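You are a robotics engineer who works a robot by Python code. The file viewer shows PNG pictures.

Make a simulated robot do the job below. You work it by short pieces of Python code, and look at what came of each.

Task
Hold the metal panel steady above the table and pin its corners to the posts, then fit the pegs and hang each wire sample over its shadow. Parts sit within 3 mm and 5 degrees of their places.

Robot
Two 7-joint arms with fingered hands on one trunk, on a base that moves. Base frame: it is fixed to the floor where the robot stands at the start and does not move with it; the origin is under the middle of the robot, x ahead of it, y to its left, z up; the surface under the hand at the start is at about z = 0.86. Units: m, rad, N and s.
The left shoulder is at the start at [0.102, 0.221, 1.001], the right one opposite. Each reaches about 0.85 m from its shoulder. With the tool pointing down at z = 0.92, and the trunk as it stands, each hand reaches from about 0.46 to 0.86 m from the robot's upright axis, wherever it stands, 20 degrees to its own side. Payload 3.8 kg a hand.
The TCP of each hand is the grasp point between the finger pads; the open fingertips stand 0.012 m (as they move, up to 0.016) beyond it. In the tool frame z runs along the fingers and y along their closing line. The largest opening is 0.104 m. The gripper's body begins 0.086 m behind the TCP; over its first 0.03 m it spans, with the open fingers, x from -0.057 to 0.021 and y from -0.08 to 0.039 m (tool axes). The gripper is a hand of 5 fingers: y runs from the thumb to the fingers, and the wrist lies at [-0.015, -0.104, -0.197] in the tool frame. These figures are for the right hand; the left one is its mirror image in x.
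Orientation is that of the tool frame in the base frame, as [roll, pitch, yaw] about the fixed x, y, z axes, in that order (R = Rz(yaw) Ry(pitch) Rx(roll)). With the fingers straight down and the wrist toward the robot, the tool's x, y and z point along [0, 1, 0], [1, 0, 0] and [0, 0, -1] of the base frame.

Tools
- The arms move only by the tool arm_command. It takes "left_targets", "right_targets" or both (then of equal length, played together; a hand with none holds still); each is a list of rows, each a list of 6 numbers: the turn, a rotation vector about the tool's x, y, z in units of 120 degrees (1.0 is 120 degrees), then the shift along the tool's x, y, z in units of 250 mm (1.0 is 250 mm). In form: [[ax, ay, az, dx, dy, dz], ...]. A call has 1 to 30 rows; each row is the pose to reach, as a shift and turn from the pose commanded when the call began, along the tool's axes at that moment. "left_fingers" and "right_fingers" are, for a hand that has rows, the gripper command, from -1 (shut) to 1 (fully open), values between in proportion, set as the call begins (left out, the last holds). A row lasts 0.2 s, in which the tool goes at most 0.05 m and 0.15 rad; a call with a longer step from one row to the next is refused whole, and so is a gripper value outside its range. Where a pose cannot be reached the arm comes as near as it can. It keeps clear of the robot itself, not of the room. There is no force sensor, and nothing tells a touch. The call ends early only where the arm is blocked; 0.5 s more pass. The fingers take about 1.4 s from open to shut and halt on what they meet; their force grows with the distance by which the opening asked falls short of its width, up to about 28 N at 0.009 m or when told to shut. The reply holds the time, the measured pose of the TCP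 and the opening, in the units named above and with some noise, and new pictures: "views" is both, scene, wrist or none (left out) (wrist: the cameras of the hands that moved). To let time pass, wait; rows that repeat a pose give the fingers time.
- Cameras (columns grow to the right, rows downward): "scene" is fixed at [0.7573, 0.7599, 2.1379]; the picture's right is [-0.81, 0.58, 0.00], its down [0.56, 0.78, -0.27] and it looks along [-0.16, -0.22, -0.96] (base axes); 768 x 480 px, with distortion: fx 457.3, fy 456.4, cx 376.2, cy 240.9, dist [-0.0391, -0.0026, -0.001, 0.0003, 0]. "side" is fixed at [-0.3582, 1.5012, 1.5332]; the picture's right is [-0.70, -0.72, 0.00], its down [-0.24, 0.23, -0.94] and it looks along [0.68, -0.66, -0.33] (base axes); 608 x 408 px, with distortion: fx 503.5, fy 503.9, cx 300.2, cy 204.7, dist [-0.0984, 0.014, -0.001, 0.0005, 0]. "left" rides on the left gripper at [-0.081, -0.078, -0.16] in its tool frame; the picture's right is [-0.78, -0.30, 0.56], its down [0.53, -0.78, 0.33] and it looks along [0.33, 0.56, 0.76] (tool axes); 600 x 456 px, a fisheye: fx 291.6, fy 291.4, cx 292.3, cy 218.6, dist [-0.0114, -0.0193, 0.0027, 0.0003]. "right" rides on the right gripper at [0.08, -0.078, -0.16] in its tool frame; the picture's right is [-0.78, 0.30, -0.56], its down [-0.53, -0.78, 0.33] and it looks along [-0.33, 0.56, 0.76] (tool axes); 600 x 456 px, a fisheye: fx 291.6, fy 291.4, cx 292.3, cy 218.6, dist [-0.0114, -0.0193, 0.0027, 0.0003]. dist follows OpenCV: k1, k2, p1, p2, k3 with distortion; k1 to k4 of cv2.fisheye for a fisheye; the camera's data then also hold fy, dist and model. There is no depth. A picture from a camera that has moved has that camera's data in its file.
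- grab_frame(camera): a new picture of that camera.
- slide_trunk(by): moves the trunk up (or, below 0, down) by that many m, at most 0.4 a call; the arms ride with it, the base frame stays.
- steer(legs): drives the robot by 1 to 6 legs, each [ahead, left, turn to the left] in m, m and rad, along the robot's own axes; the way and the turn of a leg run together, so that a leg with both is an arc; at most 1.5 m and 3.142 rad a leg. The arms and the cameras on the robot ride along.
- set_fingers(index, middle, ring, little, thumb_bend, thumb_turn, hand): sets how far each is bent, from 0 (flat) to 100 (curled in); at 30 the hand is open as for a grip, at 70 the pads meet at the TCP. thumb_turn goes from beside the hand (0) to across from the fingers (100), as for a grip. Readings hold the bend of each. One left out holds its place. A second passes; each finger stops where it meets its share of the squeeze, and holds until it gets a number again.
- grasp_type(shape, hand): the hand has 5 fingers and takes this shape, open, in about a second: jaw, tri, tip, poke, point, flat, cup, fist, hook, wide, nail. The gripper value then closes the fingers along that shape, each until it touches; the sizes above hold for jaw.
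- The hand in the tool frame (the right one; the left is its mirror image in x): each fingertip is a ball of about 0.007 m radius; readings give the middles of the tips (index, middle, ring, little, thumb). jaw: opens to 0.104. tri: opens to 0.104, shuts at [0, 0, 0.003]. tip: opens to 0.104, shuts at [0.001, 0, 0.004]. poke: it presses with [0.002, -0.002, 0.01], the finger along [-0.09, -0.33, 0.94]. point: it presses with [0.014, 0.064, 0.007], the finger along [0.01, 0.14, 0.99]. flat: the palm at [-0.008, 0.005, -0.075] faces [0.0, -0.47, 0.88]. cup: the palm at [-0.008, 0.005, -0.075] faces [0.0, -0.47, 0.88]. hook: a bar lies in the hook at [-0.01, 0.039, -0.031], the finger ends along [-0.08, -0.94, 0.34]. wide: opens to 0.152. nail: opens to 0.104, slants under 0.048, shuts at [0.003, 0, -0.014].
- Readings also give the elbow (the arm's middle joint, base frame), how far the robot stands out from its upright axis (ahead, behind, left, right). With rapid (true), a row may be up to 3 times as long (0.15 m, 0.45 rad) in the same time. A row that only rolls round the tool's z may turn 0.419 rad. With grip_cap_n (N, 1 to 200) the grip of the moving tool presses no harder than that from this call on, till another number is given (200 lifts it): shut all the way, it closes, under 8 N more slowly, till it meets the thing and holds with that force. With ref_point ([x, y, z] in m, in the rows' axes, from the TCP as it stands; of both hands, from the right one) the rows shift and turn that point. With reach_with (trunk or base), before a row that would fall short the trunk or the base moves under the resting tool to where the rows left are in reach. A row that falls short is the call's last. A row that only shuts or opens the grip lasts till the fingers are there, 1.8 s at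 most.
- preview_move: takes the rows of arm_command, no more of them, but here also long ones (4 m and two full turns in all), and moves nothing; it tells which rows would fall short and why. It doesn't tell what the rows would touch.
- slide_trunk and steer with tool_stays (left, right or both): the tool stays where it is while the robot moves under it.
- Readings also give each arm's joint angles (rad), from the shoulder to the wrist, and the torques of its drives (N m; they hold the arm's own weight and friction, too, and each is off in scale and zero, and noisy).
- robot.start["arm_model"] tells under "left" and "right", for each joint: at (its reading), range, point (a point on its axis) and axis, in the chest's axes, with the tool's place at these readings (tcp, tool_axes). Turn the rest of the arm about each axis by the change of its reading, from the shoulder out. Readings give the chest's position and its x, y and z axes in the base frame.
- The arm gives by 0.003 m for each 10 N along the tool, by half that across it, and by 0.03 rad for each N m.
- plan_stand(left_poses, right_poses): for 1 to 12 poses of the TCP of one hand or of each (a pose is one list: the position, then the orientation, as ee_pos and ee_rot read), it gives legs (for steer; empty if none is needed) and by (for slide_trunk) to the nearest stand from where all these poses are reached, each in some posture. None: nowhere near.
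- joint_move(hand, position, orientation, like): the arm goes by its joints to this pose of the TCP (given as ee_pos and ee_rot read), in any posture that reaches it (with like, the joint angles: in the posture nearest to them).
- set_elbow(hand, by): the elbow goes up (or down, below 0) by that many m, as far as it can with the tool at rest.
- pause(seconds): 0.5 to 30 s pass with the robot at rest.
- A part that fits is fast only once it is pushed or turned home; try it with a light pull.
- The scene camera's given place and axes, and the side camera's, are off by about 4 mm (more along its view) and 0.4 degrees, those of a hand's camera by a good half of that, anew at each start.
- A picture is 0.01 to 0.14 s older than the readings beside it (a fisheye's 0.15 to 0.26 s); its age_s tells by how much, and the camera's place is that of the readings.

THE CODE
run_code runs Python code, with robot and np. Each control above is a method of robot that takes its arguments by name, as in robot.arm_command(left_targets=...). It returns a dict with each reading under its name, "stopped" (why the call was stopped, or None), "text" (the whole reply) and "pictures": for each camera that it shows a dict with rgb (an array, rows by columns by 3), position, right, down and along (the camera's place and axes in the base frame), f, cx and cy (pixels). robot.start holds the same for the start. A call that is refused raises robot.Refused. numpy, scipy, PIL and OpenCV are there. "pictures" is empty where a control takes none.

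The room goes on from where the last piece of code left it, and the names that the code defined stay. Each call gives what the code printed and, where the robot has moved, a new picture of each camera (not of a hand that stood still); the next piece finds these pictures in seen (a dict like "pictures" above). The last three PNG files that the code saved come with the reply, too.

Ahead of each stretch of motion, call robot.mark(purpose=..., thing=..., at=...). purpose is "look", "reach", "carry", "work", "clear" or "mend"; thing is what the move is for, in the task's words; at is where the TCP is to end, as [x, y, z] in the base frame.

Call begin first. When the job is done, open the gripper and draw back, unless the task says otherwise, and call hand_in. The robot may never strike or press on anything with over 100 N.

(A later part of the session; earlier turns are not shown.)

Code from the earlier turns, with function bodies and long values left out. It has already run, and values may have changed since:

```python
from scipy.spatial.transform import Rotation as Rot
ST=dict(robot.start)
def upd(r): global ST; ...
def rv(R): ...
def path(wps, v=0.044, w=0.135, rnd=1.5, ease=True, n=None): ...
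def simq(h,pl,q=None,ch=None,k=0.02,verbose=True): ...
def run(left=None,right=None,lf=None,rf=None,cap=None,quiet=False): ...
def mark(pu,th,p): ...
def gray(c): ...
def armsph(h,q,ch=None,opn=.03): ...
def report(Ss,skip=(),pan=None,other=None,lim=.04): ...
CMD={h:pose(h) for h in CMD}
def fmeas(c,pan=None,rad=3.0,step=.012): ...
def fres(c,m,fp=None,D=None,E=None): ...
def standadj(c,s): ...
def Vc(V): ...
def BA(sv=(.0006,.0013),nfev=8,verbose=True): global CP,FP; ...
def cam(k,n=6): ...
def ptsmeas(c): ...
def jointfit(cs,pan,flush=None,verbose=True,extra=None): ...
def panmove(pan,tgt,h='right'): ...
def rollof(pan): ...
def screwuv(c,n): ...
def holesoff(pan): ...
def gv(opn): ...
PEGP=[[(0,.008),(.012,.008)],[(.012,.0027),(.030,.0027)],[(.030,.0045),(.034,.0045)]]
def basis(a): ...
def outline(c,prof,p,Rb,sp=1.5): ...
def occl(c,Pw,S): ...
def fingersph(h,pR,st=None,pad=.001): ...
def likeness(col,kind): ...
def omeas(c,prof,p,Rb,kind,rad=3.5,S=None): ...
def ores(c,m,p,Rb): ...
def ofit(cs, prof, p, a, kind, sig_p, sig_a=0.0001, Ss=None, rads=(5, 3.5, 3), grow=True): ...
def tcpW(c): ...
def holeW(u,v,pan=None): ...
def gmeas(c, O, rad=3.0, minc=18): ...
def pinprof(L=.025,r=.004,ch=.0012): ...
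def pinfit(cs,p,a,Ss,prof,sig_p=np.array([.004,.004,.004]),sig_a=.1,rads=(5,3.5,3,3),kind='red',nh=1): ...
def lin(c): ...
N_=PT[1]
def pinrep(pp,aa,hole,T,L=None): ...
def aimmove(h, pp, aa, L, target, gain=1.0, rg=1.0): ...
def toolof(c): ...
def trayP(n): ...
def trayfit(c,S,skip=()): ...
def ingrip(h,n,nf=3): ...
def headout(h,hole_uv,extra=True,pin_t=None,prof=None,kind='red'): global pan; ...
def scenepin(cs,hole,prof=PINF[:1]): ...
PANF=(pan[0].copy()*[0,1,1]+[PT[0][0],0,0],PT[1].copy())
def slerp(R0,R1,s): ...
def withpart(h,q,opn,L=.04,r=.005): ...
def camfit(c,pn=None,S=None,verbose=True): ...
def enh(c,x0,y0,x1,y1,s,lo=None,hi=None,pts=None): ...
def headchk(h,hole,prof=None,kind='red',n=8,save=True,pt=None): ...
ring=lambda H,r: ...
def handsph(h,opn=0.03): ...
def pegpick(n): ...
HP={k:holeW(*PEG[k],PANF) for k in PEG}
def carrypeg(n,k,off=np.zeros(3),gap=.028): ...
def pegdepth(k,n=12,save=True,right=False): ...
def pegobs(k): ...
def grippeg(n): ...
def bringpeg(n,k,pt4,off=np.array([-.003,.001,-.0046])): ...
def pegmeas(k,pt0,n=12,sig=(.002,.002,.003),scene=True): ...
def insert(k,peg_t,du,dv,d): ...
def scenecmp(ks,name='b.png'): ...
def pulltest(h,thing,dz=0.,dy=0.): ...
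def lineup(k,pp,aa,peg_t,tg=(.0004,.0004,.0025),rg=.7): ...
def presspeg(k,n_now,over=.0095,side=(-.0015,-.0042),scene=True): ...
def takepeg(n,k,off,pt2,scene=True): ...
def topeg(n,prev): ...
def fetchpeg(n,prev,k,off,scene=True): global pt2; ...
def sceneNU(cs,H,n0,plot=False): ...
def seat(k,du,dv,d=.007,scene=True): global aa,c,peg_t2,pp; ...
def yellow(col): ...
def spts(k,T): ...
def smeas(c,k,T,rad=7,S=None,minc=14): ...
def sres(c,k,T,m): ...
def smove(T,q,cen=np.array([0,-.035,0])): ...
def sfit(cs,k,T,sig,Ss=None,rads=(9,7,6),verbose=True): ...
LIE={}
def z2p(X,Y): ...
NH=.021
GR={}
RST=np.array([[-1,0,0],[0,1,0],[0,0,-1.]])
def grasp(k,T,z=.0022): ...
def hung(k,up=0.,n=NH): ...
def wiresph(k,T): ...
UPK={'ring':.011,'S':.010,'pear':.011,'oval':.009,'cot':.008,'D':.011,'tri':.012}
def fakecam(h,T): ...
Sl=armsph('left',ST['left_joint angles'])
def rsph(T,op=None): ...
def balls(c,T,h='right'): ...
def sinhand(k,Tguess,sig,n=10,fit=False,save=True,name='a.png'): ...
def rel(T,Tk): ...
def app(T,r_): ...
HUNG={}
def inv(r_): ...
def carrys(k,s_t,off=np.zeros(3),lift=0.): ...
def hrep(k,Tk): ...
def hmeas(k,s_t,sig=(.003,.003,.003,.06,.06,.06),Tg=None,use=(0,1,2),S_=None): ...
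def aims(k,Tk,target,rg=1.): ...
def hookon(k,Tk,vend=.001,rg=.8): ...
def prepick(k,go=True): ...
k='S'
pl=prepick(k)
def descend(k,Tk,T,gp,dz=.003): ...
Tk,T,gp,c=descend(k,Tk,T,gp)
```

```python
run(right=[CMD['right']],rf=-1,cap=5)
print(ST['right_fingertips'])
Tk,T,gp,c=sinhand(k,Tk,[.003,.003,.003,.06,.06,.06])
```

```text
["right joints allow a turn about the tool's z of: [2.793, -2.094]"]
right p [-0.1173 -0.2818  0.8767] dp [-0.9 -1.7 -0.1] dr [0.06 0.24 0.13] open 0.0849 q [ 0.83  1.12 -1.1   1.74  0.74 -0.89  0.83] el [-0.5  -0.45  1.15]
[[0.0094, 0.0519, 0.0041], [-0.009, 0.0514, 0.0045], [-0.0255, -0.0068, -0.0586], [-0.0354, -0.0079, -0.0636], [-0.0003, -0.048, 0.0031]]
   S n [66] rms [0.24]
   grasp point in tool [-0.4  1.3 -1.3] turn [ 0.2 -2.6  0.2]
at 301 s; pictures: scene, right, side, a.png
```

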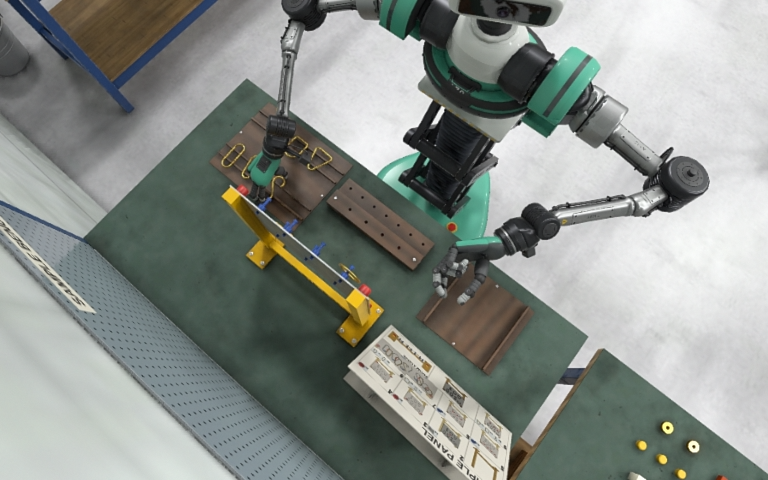

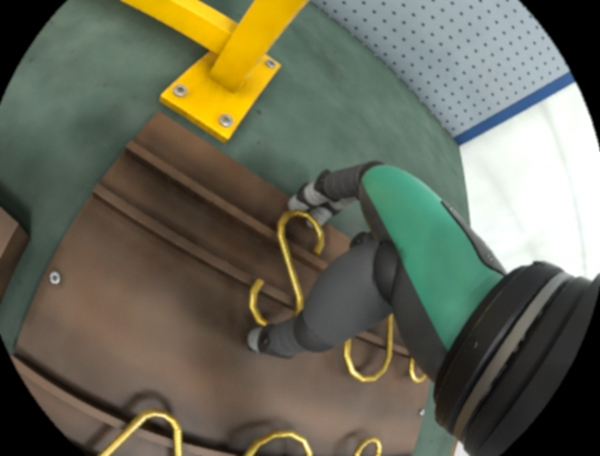

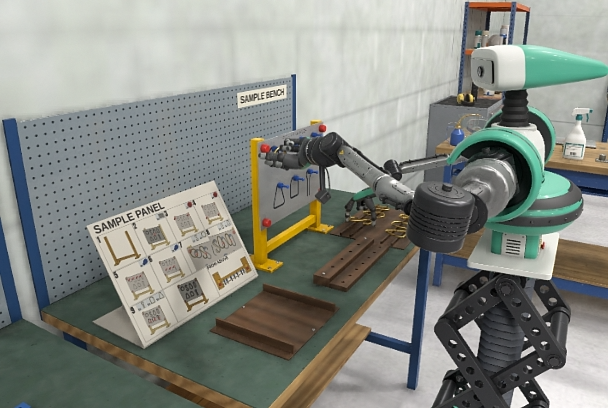

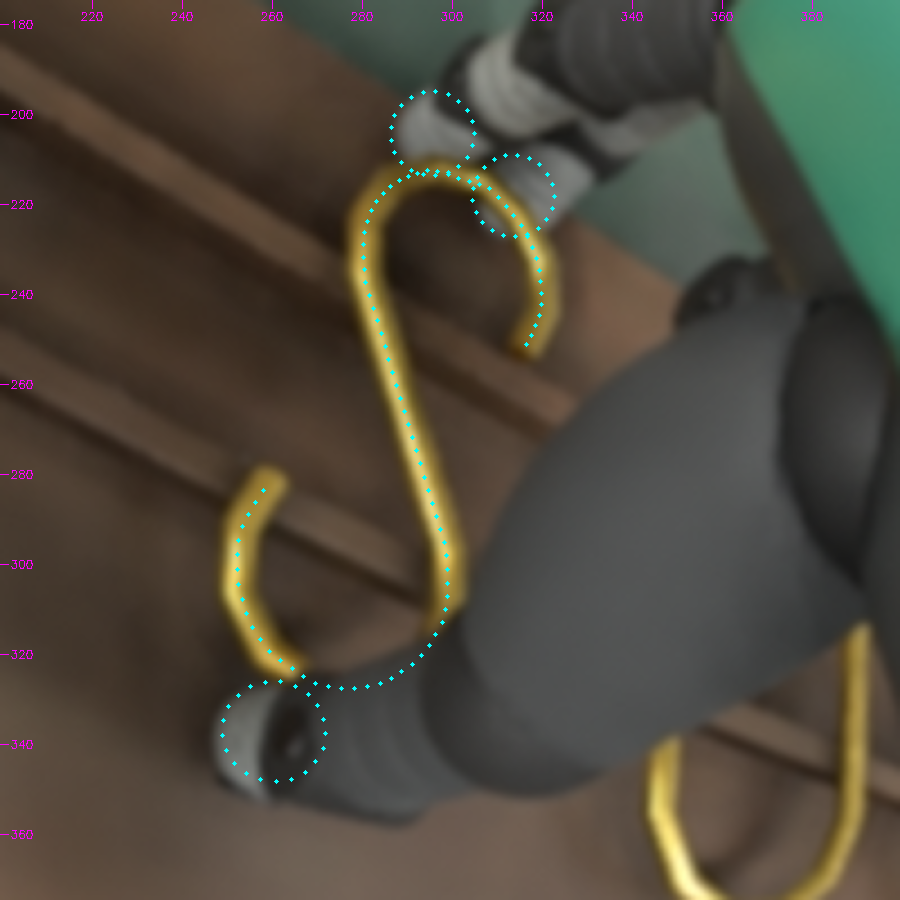

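```python
print(PEGP)
s_t=rel(T,Tk); pl=carrys(k,s_t,lift=.028)
mark('carry','wire sample (S hook)',app(hung(k),inv(s_t))[0])
run(right=pl)
Tk,T,s_t=hmeas(k,s_t); print(np.round(s_t[0]*1e3,1))
```

```text
[[(0, 0.008), (0.012, 0.008)], [(0.012, 0.0027), (0.03, 0.0027)], [(0.03, 0.0045), (0.034, 0.0045)]]
17 rows, margin 0.23 err 0.0000 j6 max -0.90
clear: {'peg_Sk': (13, 13), 'peg_S': (28, 13), 'board': (30, 0)}
["right joints allow a turn about the tool's z of: [1.92, -5.411]"]
right p [-0.0492  0.0381  1.18  ] dp [ 0.  -0.  -0.2] dr [-0.1   0.08 -0.12] open 0.0862 q [ 0.9   0.37 -1.22  1.66 -1.34 -1.14  1.79] el [-0.4  -0.27  1.07]
  cam: pan 157 0.58 frame 0 0.00 [ 0.1 -1.2  0.3  1.1  1.  -0.3]
   S n [66] rms [0.33]
   top off (u,v,n) [-1.7 13.6 48.3] turn (u,v,n) [  1.9 -10.8   0.6]
   S n [66, 80] rms [0.34, 0.24]
   top off (u,v,n) [-1.8 13.5 48.4] turn (u,v,n) [  2.  -11.3   0.8]
[-0.8 40.6 -2.3]
at 305 s; pictures: scene, right, side, a.png
```

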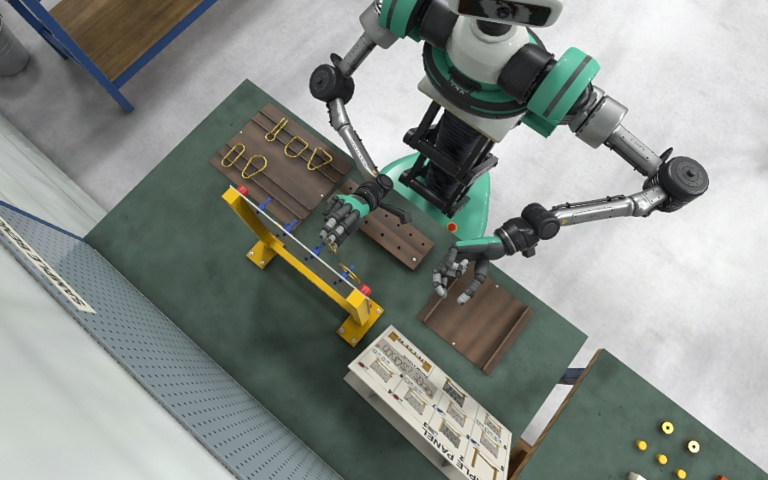

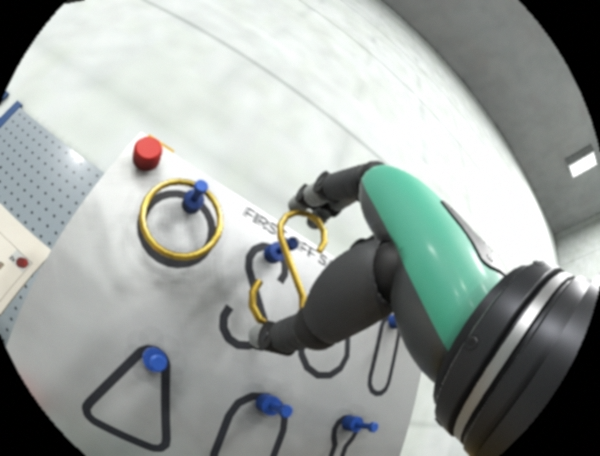

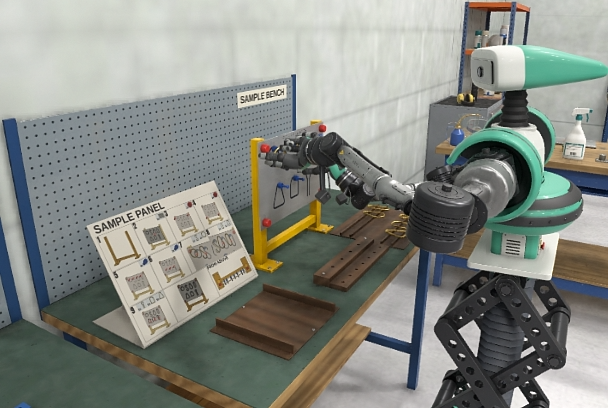

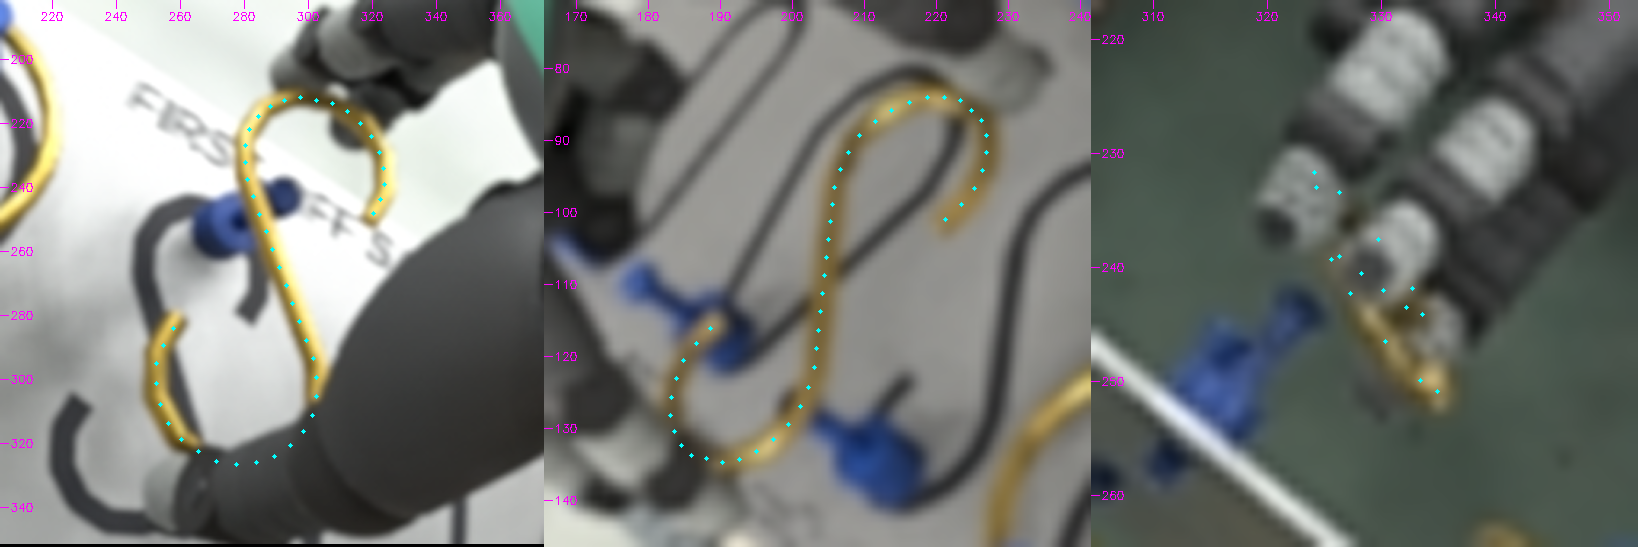

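```python
print(ST['right_fingertips'])
Tk,T,s_t=hmeas(k,s_t); print(np.round(s_t[0]*1e3,1),np.round(np.degrees(rv(s_t[1]@RST)),1))
def hookplan(k,Tk,s_t,vend=.0,rg=1.,nadd=.0012):
    p1,R1=aims(k,Tk,HP[k]+N_@[0,UPK[k],NH+nadd],rg); p2=p1+N_@[0,vend-UPK[k],0]
    pl=path([CMD['right'],(p1+N_@[0,0,.018],R1,.014),(p1,R1,.012),(p2,R1,.007)],rnd=1)
    o=simq('right',pl,verbose=False); print(len(pl),'rows, margin %.2f'%o[:,12].min(),'err %.4f'%o[:,7].max(),'q end',np.round(o[-1,:7],2))
    oth=np.vstack([Sl]+[wiresph(j,HUNG[j]) for j in HUNG])
    report([armsph('right',q[:7],opn=GR[k][1]) for q in o],pan=PANF,other=oth,lim=.03)
    # fingertips relative to the peg at the end
    Te=(T[0]+p2-CMD['right'][0],R1@CMD['right'][1].T@T[1])
    for i in (0,1,4): print('  tip',i,np.round(N_.T@(Te[0]+Te[1]@ST['right_fingertips'][i]-HP[k])*1e3,1))
    return pl
pl=hookplan(k,Tk,s_t)
```

```text
[[0.0094, 0.0507, 0.0051], [-0.0104, 0.0491, 0.0035], [-0.0248, -0.0052, -0.0637], [-0.0367, -0.0058, -0.0683], [0.0008, -0.0483, 0.0038]]
  cam: pan 158 0.58 frame 0 0.00 [ 0.1 -1.2  0.3  1.2  1.1 -0.4]
   S n [66] rms [0.33]
   top off (u,v,n) [-1.7 13.7 48.1] turn (u,v,n) [  2.  -11.1   0.7]
   S n [66, 80] rms [0.34, 0.24]
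   top off (u,v,n) [-1.8 13.5 48.4] turn (u,v,n) [  2.  -11.3   0.8]
[-0.8 40.6 -2.3] [ -1.7 -13.7  -0.5]
6 rows, margin 0.80 err 0.0000 q end [ 0.91  0.43 -1.2   1.59 -1.39 -0.94  2.07]
clear: {'peg_S': (-3, 5), 'peg_Sk': (-2, 5), 'panel': (9, 4), 'peg_peark': (25, 3), 'peg_Dk': (27, 5), 'peg_D': (28, 5)}
  tip 0 [-11.1  10.1  16.7]
  tip 1 [ 8.5  8.3 13.6]
  tip 4 [ -3.  -88.9  19. ]
at 305 s; pictures: a.png
```

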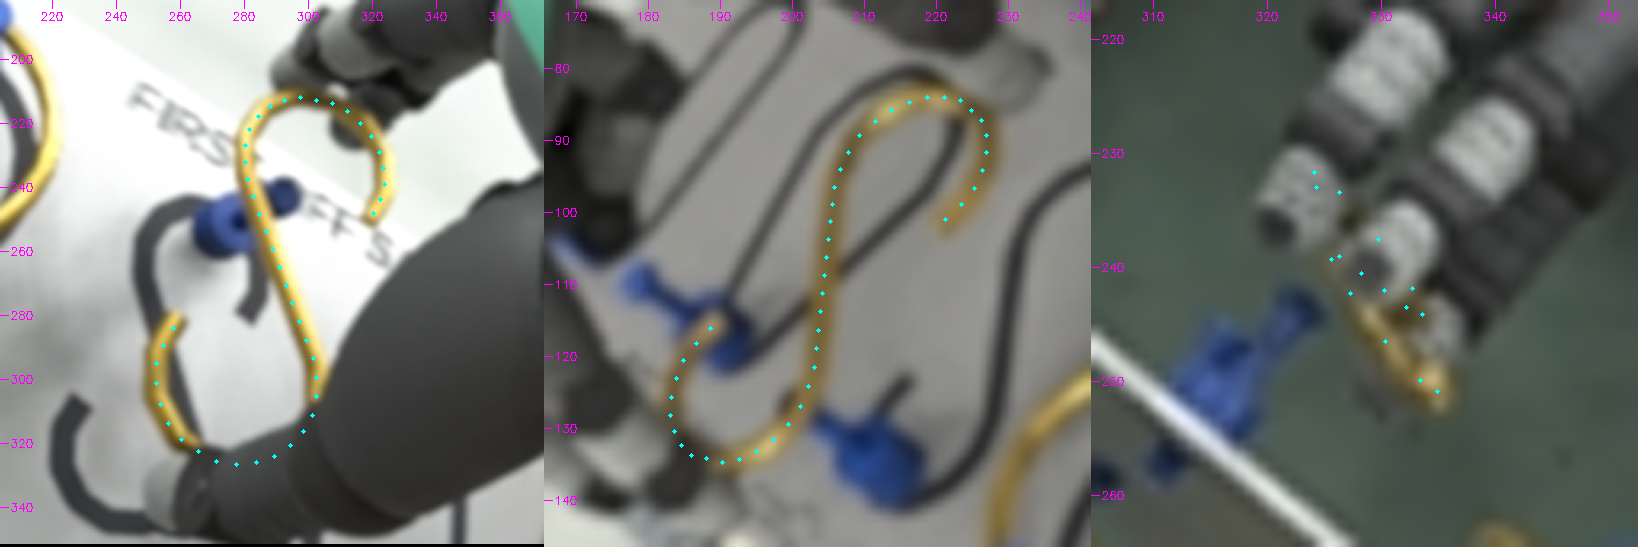

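```python
pl=hookplan(k,Tk,s_t,vend=.003,nadd=.002)
run(right=pl)
Tk,T,s_t=hmeas(k,s_t); print(np.round(s_t[0]*1e3,1),np.round(np.degrees(rv(s_t[1]@RST)),1))
def tips(k,T):
    for i in (0,1,4): 
        t=N_.T@(T[0]+T[1]@ST['right_fingertips'][i]-HP[k])*1e3; r=np.hypot(t[0],t[1])
        print('  tip',i,np.round(t,1),'gap to collar %.1f'%(np.hypot(max(r-8,0),max(t[2]-12,0))-7))
tips(k,T)
```

```text
6 rows, margin 0.79 err 0.0000 q end [ 0.91  0.44 -1.19  1.6  -1.39 -0.94  2.06]
clear: {'peg_S': (-1, 5), 'peg_Sk': (1, 5), 'panel': (10, 4), 'peg_peark': (26, 4), 'peg_Dk': (29, 5), 'peg_D': (30, 5)}
  tip 0 [-11.1  13.1  17.5]
  tip 1 [ 8.5 11.3 14.4]
  tip 4 [ -3.  -85.9  19.8]
["right joints allow a turn about the tool's z of: [2.269, -2.443]"]
right p [-0.025   0.0365  1.171 ] dp [ 0.2 -0.2  1.2] dr [ 0.02 -0.07  0.28] open 0.0872 q [ 0.94  0.45 -1.22  1.61 -1.36 -0.96  2.06] el [-0.4  -0.3   1.08]
  cam: pan 131 0.57 frame 0 0.00 [ 0.5 -2.5  3.  -0.7  2.1  1.6]
   S n [60] rms [0.47]
   top off (u,v,n) [ 0.9  5.1 22.6] turn (u,v,n) [ 1.1 -1.6 -0.1]
   S n [60, 72] rms [0.5, 0.27]
   top off (u,v,n) [ 0.8  5.  22.5] turn (u,v,n) [ 0.8 -1.5 -0. ]
[-0.3 40.5 -3.2] [ -2.5 -15.7  -0.8]
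  tip 0 [-10.6  15.1  16.6] gap to collar 4.4
  tip 1 [ 7.8 12.9 13.3] gap to collar 0.2
  tip 4 [ -1.  -83.8  17.8] gap to collar 69.1
at 306 s; pictures: scene, right, side, a.png
```

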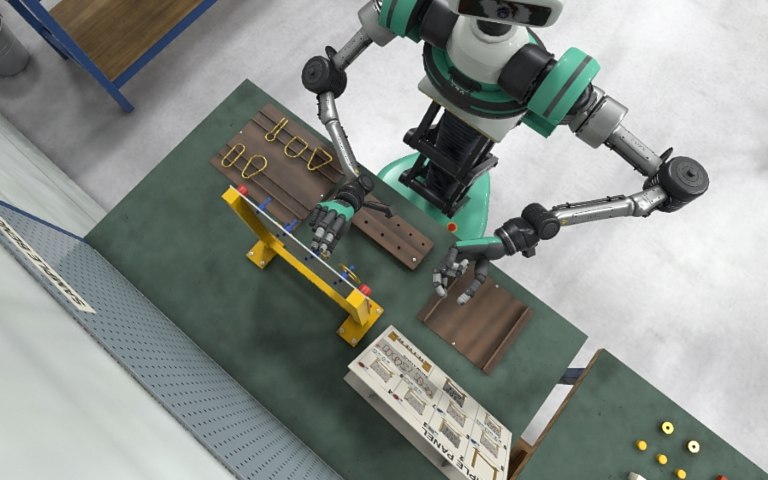

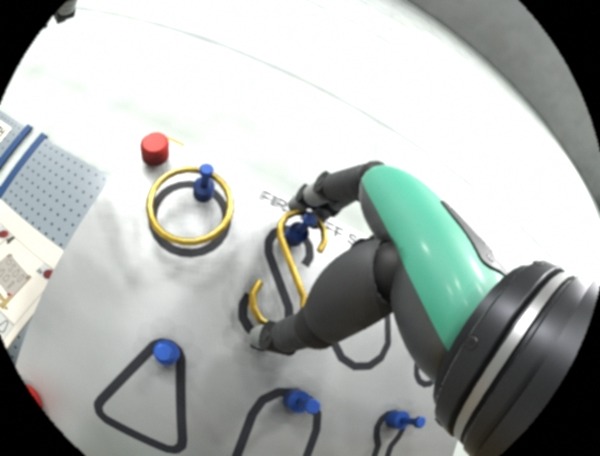

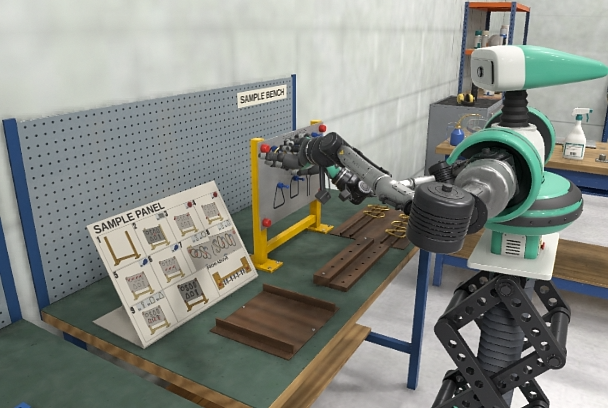

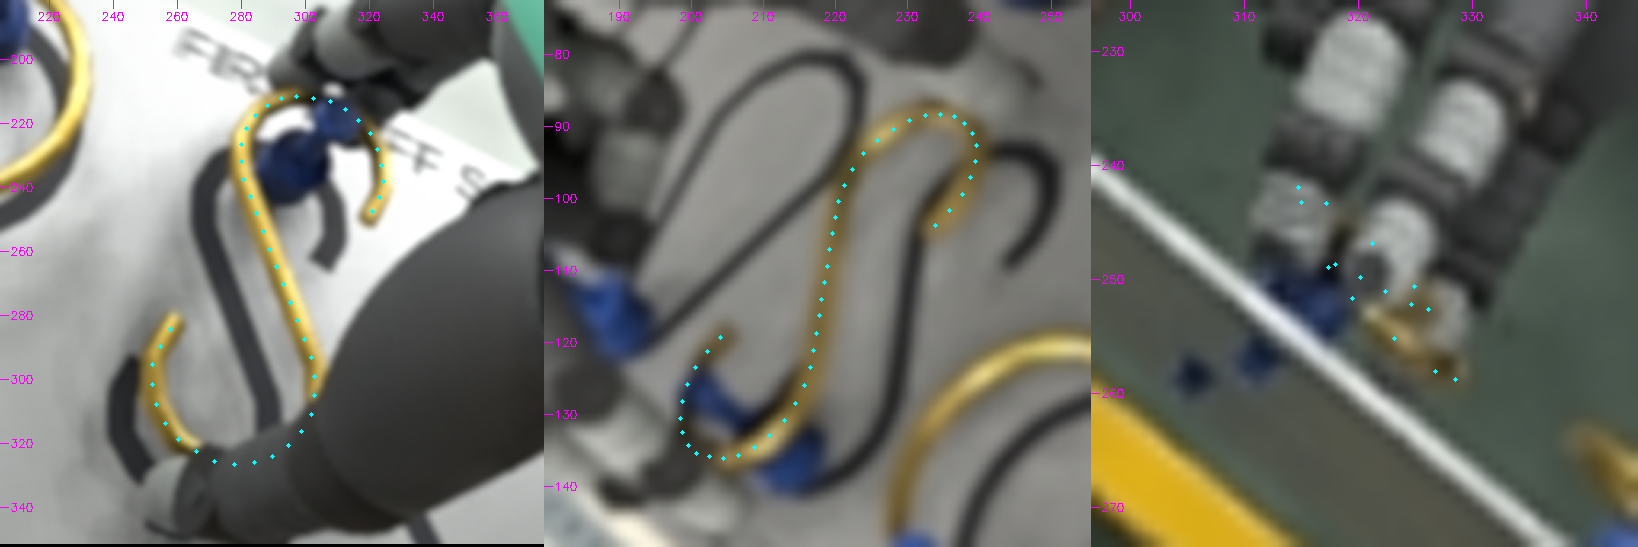

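```python
p,R=CMD['right']; p1=p+N_@[-.0003,-.0025,0]
run(right=path([(p,R),(p1,R,.002)],rnd=1))
Tk,T,s_t=hmeas(k,s_t); tips(k,T); print(ST['right_fingertips'])
```

```text
["right joints allow a turn about the tool's z of: [2.269, -2.443]"]
right p [-0.0268  0.0362  1.168 ] dp [-1.6 -0.8  0.7] dr [ 0.02 -0.07  0.28] open 0.0839 q [ 0.93  0.45 -1.23  1.61 -1.37 -0.96  2.07] el [-0.4  -0.29  1.08]
  cam: pan 135 0.53 frame 0 0.00 [-1.5 -1.8  0.5 -0.7 -0.2  2.8]
   S n [60] rms [0.41]
   top off (u,v,n) [ 0.9  1.6 24.1] turn (u,v,n) [-0.2 -1.5  0. ]
   S n [60, 73] rms [0.42, 0.26]
   top off (u,v,n) [ 1.   1.7 23.8] turn (u,v,n) [-0.  -1.8  0.1]
  tip 0 [-10.3  12.2  19.5] gap to collar 3.9
  tip 1 [ 7.9 10.9 14. ] gap to collar -1.2
  tip 4 [ -2.2 -87.6  20.3] gap to collar 73.1
[[0.0097, 0.0513, 0.0037], [-0.0093, 0.0503, 0.0046], [-0.0248, -0.0052, -0.0637], [-0.0367, -0.0058, -0.0683], [0.0003, -0.0484, 0.0035]]
at 307 s; pictures: scene, right, side, a.png
```

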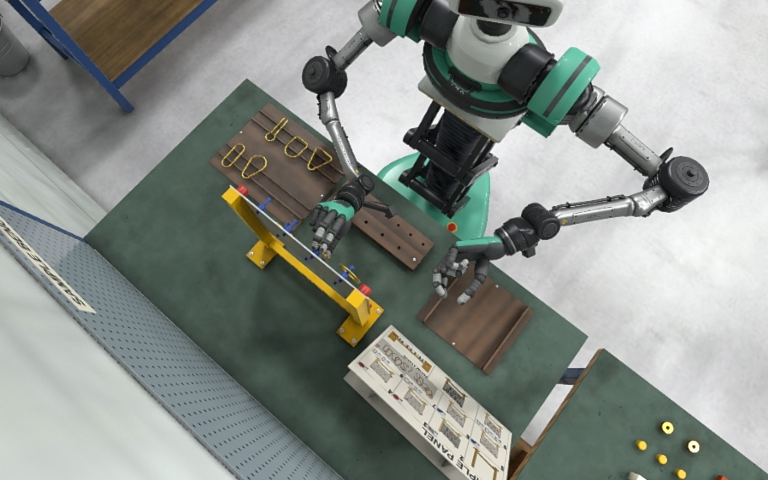

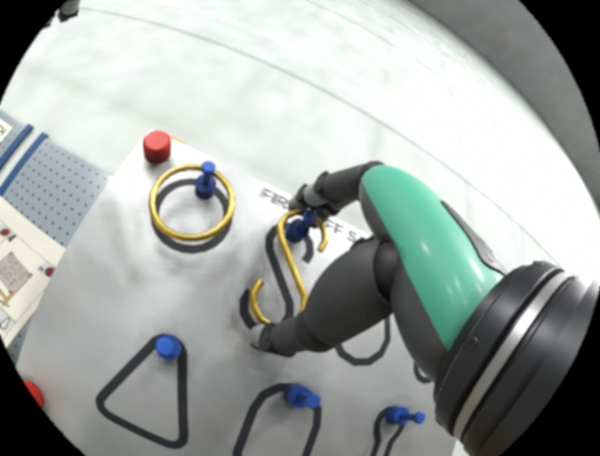

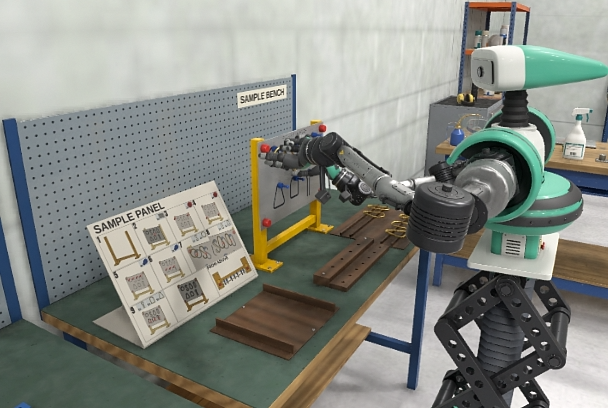

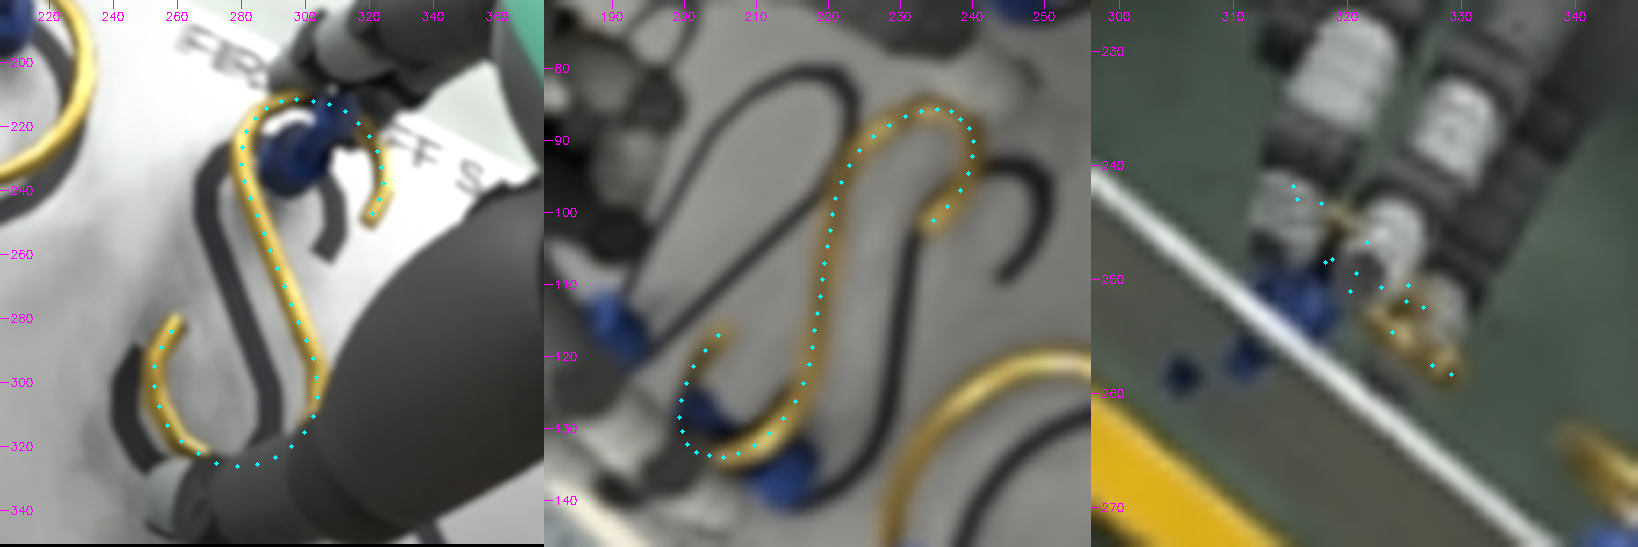

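```python
p,R=CMD['right']; p1=p+N_@[-.0005,0,-.002]
run(right=path([(p,R),(p1,R,.002)],rnd=1))
Tk,T,s_t=hmeas(k,s_t); tips(k,T)
```

```text
["right joints allow a turn about the tool's z of: [2.269, -2.443]"]
right p [-0.025   0.0381  1.1679] dp [-1.8  0.6  0.6] dr [ 0.14 -0.1   0.16] open 0.0846 q [ 0.94  0.44 -1.23  1.6  -1.38 -0.96  2.08] el [-0.4  -0.3   1.07]
  cam: pan 130 0.75 frame 0 0.00 [ 0.8 -0.2  1.1 -0.3  0.1  1.6]
   S n [59] rms [0.3]
   top off (u,v,n) [ 0.7  0.6 23.9] turn (u,v,n) [-0.8 -1.3 -0.9]
   S n [59, 73] rms [0.32, 0.28]
   top off (u,v,n) [ 0.8  1.1 23.2] turn (u,v,n) [-0.2 -1.8 -0.8]
  tip 0 [-10.1  12.2  18.2] gap to collar 3.0
  tip 1 [ 7.3  8.5 13.8] gap to collar -3.3
  tip 4 [ -3.4 -87.5  20.5] gap to collar 73.1
at 308 s; pictures: scene, right, side, a.png
```

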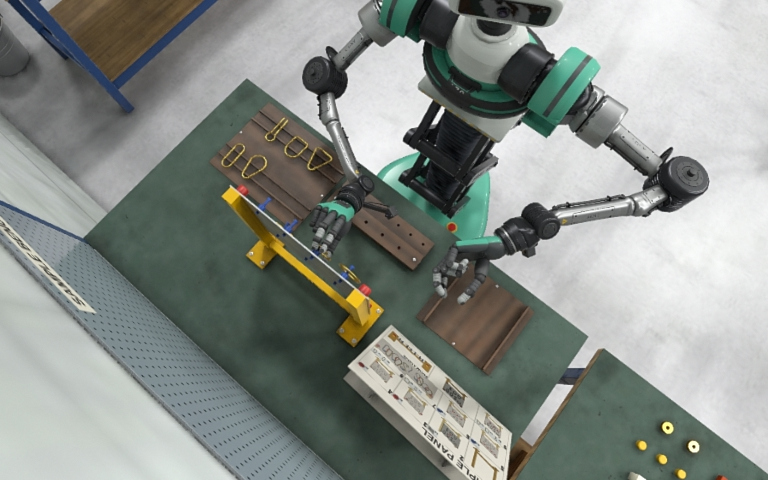

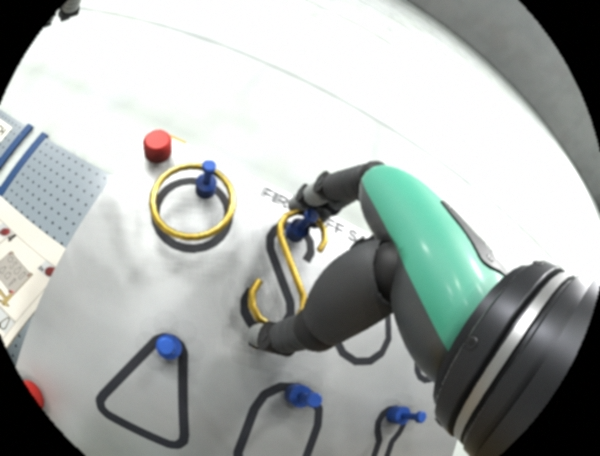

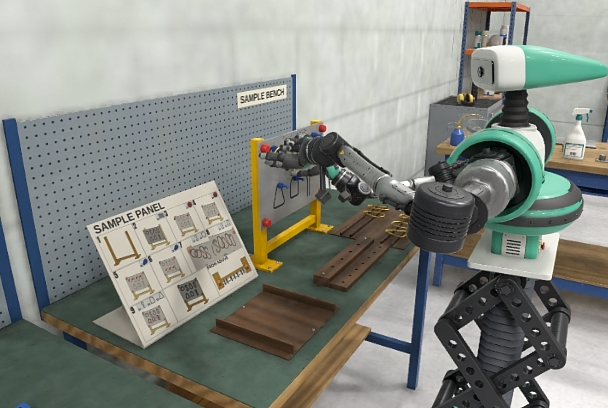

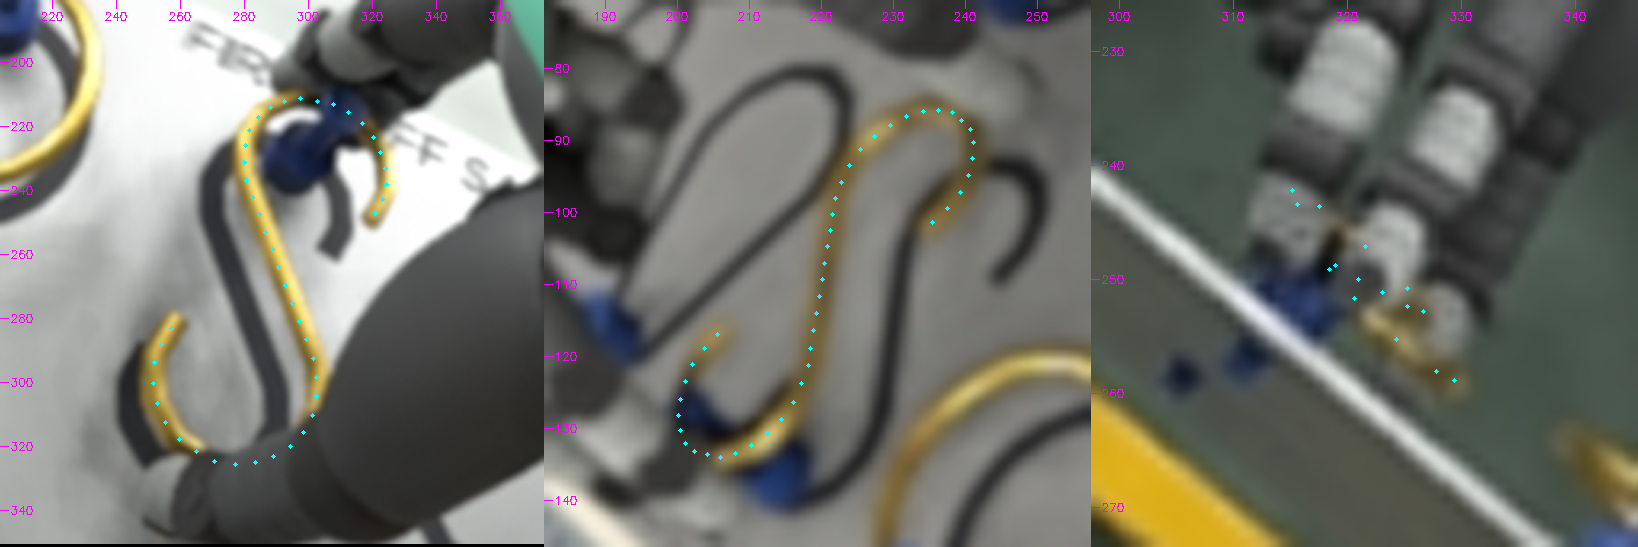

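```python
p,R=CMD['right']; p1=p+N_@[0,0,-.0017]
run(right=path([(p,R),(p1,R,.002)],rnd=1))
Tk,T,s_t=hmeas(k,s_t); tips(k,T)
e=N_.T@(Tk[0]-HP[k])*1e3
def release(k,Tk):
    mark('clear','wire sample (%s)'%NAME[k],CMD['right'][0]+N_[:,2]*.055)
    run(right=[CMD['right']],rf=gv(min(GR[k][1]+.014,.104)))
    return hmeas(k,None,Tg=Tk)
NAME={'ring':'ring','S':'S hook','pear':'pear link','oval':'oval link','cot':'cotter pin','D':'D ring','tri':'triangle'}
if abs(e[2]-21)<1.4 and abs(e[0])<1.3 and e[1]<2.5: Tk,T,_=release(k,Tk)
```

```text
["right joints allow a turn about the tool's z of: [2.269, -2.443]"]
right p [-0.0228  0.0367  1.1678] dp [-1.3 -0.8  0.5] dr [ 0.11 -0.22  0.22] open 0.0824 q [ 0.94  0.44 -1.23  1.59 -1.38 -0.96  2.08] el [-0.4  -0.3   1.08]
  cam: pan 128 0.54 frame 0 0.00 [ 0.3 -3.   1.1 -0.5  1.6  1.1]
   S n [59] rms [0.33]
   top off (u,v,n) [ 0.6  1.5 22. ] turn (u,v,n) [-0.6 -2.7 -0.4]
   S n [59, 73] rms [0.34, 0.28]
   top off (u,v,n) [ 0.6  1.7 21.6] turn (u,v,n) [-0.  -2.7 -0.2]
  tip 0 [-10.8  12.1  16.6] gap to collar 2.4
  tip 1 [ 7.1  9.1 12. ] gap to collar -3.4
  tip 4 [ -2.5 -86.9  17.8] gap to collar 72.2
["right joints allow a turn about the tool's z of: [2.269, -2.443]"]
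right p [-0.0216  0.0385  1.167 ] dp [-0.1  1.  -0.3] dr [ 0.03 -0.13  0.22] open 0.1012 q [ 0.94  0.44 -1.23  1.59 -1.38 -0.96  2.08] el [-0.4  -0.3   1.08]
  cam: pan 122 0.55 frame 0 0.00 [-0.7 -1.7  1.5  0.1  0.2  3.3]
   S n [62] rms [0.29]
   top off (u,v,n) [ 0.9 -0.  17.5] turn (u,v,n) [-0.1  3.7  0. ]
   S n [62, 77] rms [0.3, 0.24]
   top off (u,v,n) [ 1.  -0.  17.4] turn (u,v,n) [0.  4.3 0.1]
at 310 s; pictures: scene, right, side, a.png
```

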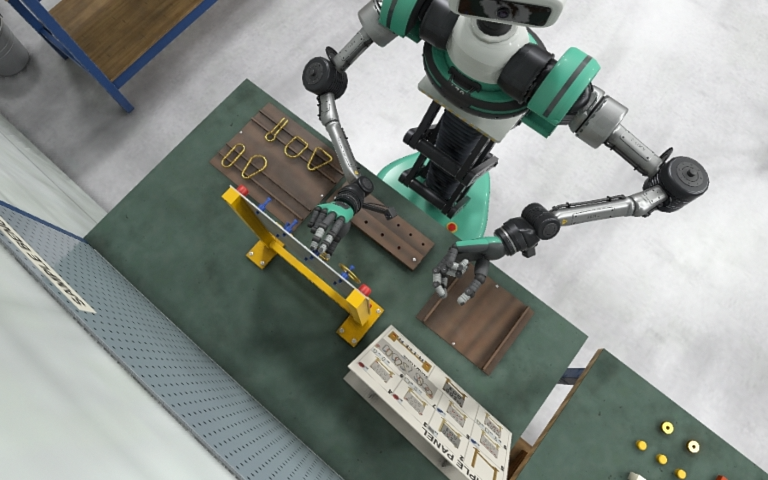

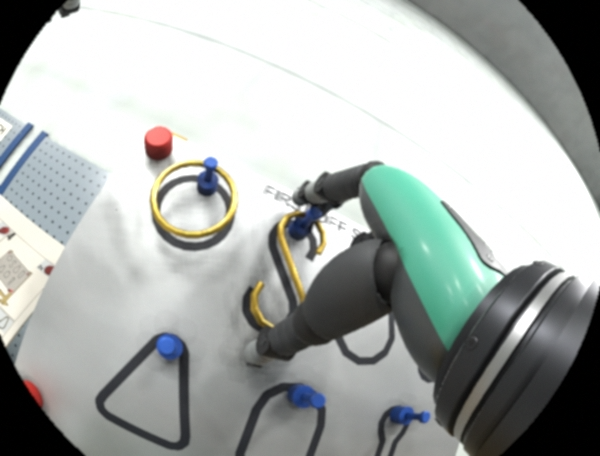

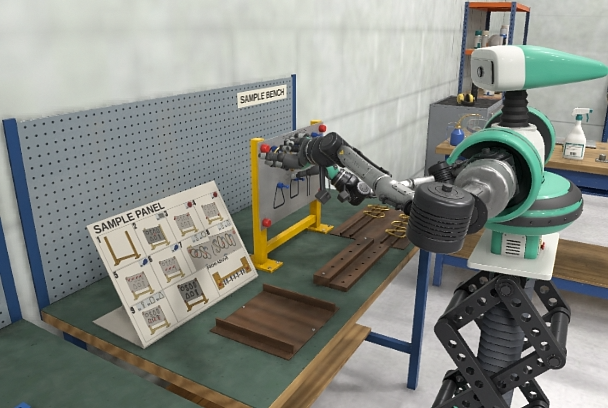

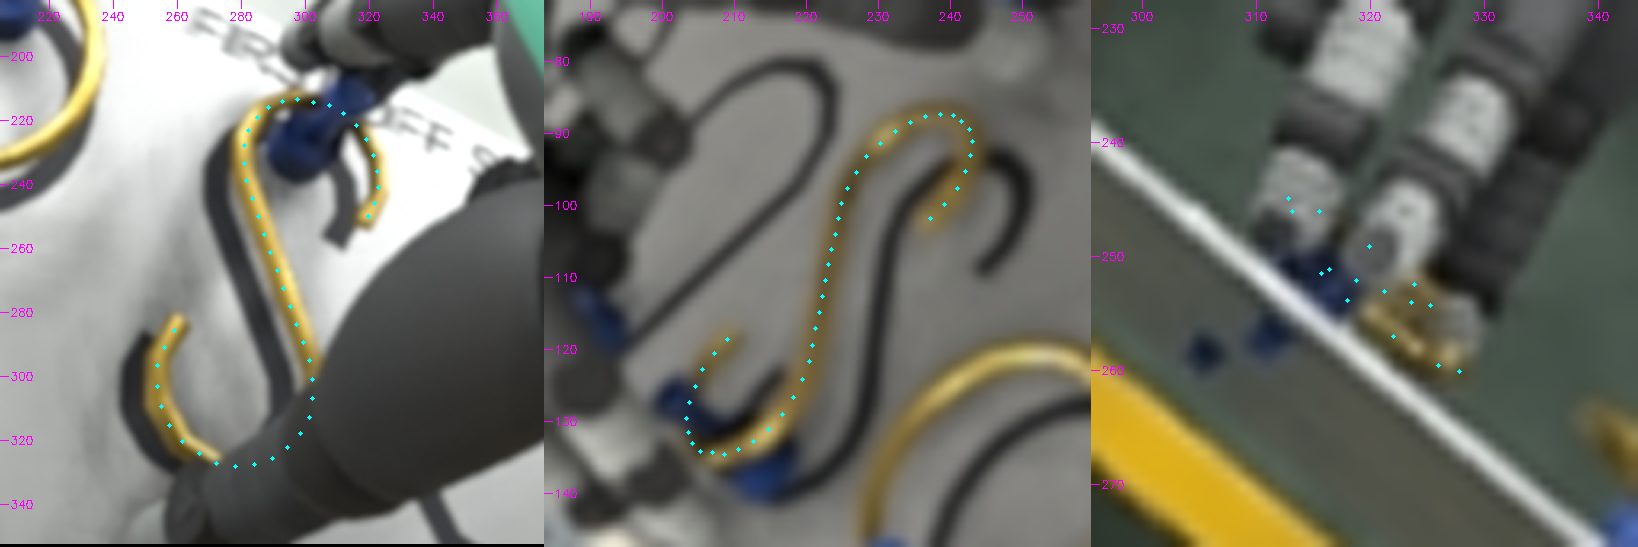

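```python
for i in range(3):
    upd(robot.pause(seconds=0.7))
    Tk,T,_=hmeas(k,None,Tg=Tk)
tips(k,T); print(ST['right_fingertips'])
def lmeas(j,Tg=None,n=16,S=None,save=None):
    SA=armsph('right',ST['right_joint angles'],opn=ST['right_opening'])
    cl=camfit(cam('left',n),S=SA,verbose=False)
    Tj,ms=sfit([cl],j,Tg or hung(j),[.003,.001,.003,.06,.06,1e-4 if j=='ring' else .06],[SA],rads=(7,6)); hrep(j,Tj); return Tj
c=camfit(cam('right',12)); Tr,ms=sfit([c],'ring',hung('ring'),[.003,.003,.003,.06,.06,1e-4],[rsph(T)]); hrep('ring',Tr)
```

```text
cam: pan 121 0.55 frame 0 0.00 [-0.7 -1.7  1.5  0.   0.2  3.2]
   S n [62] rms [0.29]
   top off (u,v,n) [ 0.9 -0.  17.5] turn (u,v,n) [-0.1  3.8  0.1]
   S n [62, 77] rms [0.3, 0.24]
   top off (u,v,n) [ 0.9 -0.  17.4] turn (u,v,n) [0.  4.3 0.2]
  cam: pan 123 0.55 frame 0 0.00 [-0.7 -1.7  1.5 -0.   0.3  3.1]
   S n [62] rms [0.3]
   top off (u,v,n) [ 0.9 -0.1 17.5] turn (u,v,n) [-0.3  3.9  0. ]
   S n [62, 77] rms [0.31, 0.23]
   top off (u,v,n) [ 0.9 -0.  17.4] turn (u,v,n) [-0.   4.4  0.2]
  cam: pan 120 0.56 frame 0 0.00 [-0.7 -1.7  1.5  0.1  0.2  3.3]
   S n [62] rms [0.3]
   top off (u,v,n) [ 0.9 -0.1 17.6] turn (u,v,n) [-0.3  3.9  0. ]
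   S n [62, 77] rms [0.31, 0.23]
   top off (u,v,n) [ 0.9 -0.  17.4] turn (u,v,n) [-0.   4.4  0.2]
  tip 0 [-9.8 18.1 15.2] gap to collar 6.0
  tip 1 [ 7.2 17.7  9.3] gap to collar 4.1
  tip 4 [ -2.9 -99.2  17.6] gap to collar 84.4
[[0.0085, 0.0581, 0.0029], [-0.0094, 0.0581, 0.0045], [-0.0247, -0.0064, -0.0552], [-0.0362, -0.0077, -0.062], [0.0004, -0.0591, 0.0021]]
  cam: pan 121 0.55 frame 0 0.00 [-0.7 -1.7  1.5  0.   0.2  3.2]
   ring n [82] rms [0.44]
   top off (u,v,n) [-0.8  0.5 19.8] turn (u,v,n) [ 1.4 -3.5  0. ]
at 313 s; pictures: scene, side, a.png
```

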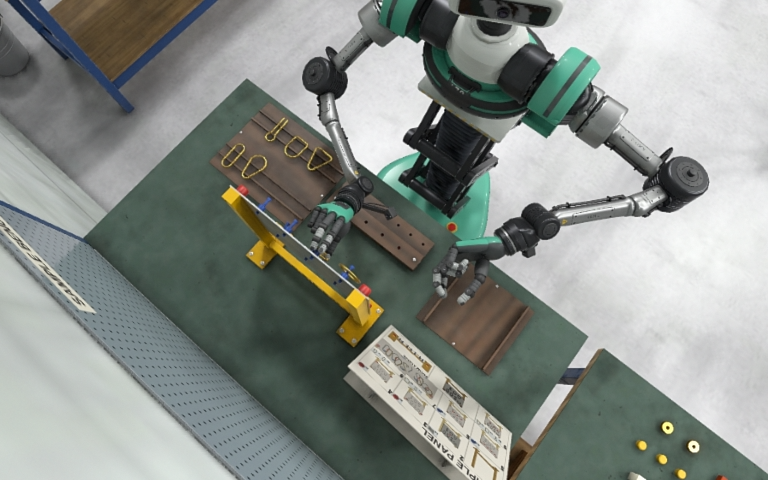

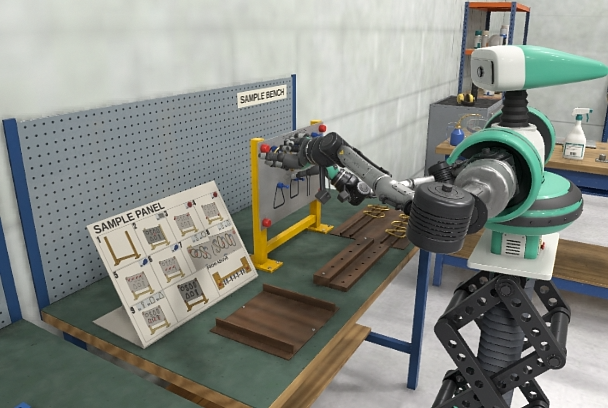

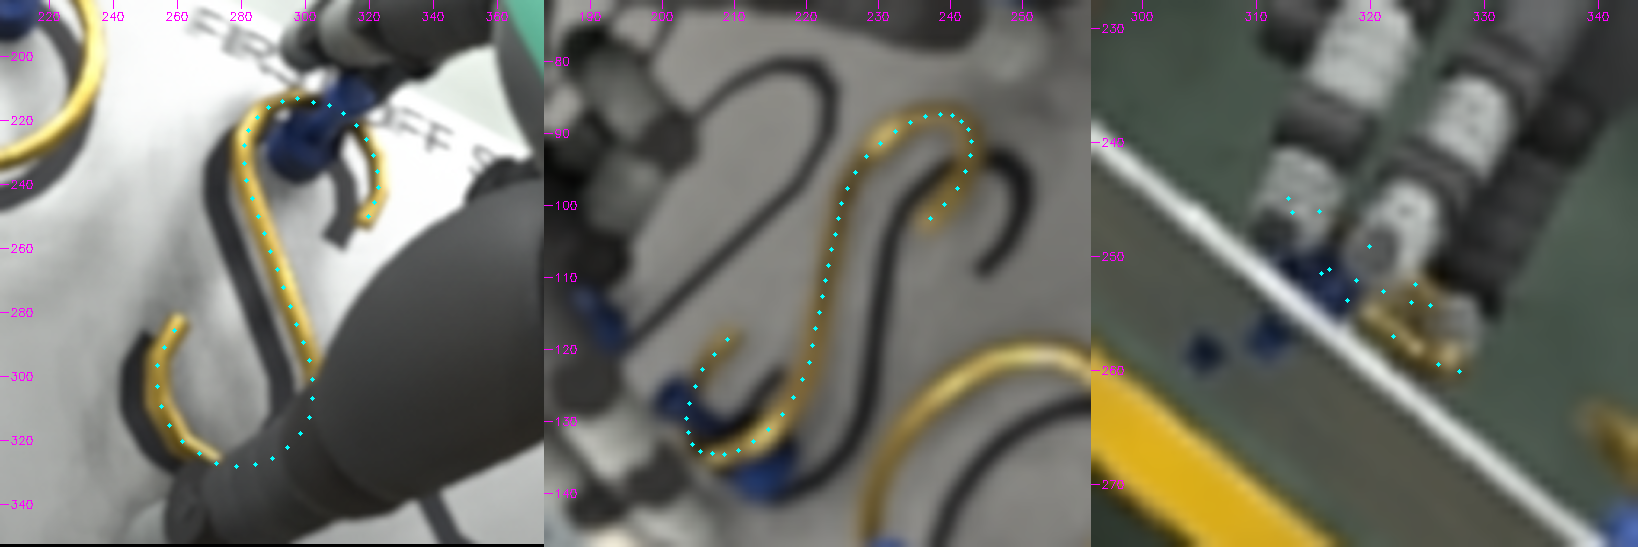

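```python
def toward(T,Tt):
    p,R=CMD['right']; return p+Tt[0]-T[0],Tt[1]@T[1].T@R
g,Rg=grasp(k,Tk,.0036); g=g-Tk[1][:,1]*.001
p1,R1=toward(T,(g,Rg)); print(np.round(N_.T@(p1-CMD['right'][0])*1e3,1),np.round(np.degrees(N_.T@rv(R1@CMD['right'][1].T)),1))
mark('mend','wire sample (S hook)',p1)
run(right=path([CMD['right'],(p1,R1,.003)],w=.06,rnd=1))
Tk,T,s_=hmeas(k,None,Tg=Tk); tips(k,T)
def gpt(k,Tk,T): print('   grasp point in tool',np.round(T[1].T@(grasp(k,Tk,0)[0]-T[0])*1e3,1),'turn',np.round(np.degrees(rv(T[1].T@Tk[1]@RST)),1))
gpt(k,Tk,T)
```

```text
[2.7 0.9 3.2] [ 1.7 -9.8  0.9]
["right joints allow a turn about the tool's z of: [1.92, -5.411]"]
right p [-0.0251  0.0368  1.1691] dp [-0.3  2.   0.9] dr [-0.08  0.12 -0.16] open 0.1012 q [ 0.92  0.36 -1.23  1.56 -1.36 -1.1   1.9 ] el [-0.4  -0.27  1.07]
  cam: pan 141 0.57 frame 0 0.00 [  3.2  -2.2   0.2  -1.  -10.5   9.1]
   S n [66] rms [0.32]
   top off (u,v,n) [ 0.4 -0.6 18.3] turn (u,v,n) [-0.1  4.7  0.4]
   S n [65, 78] rms [0.31, 0.23]
   top off (u,v,n) [ 0.6 -0.2 17.8] turn (u,v,n) [0.6 4.6 0.8]
  tip 0 [-8.6 18.  18.5] gap to collar 6.6
  tip 1 [ 9.1 18.  15.4] gap to collar 5.6
  tip 4 [ -0.2 -99.2  19.3] gap to collar 84.5
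   grasp point in tool [-1.1  1.8  3.5] turn [-0.9 -0.2 -0.7]
at 314 s; pictures: scene, right, side, a.png
```

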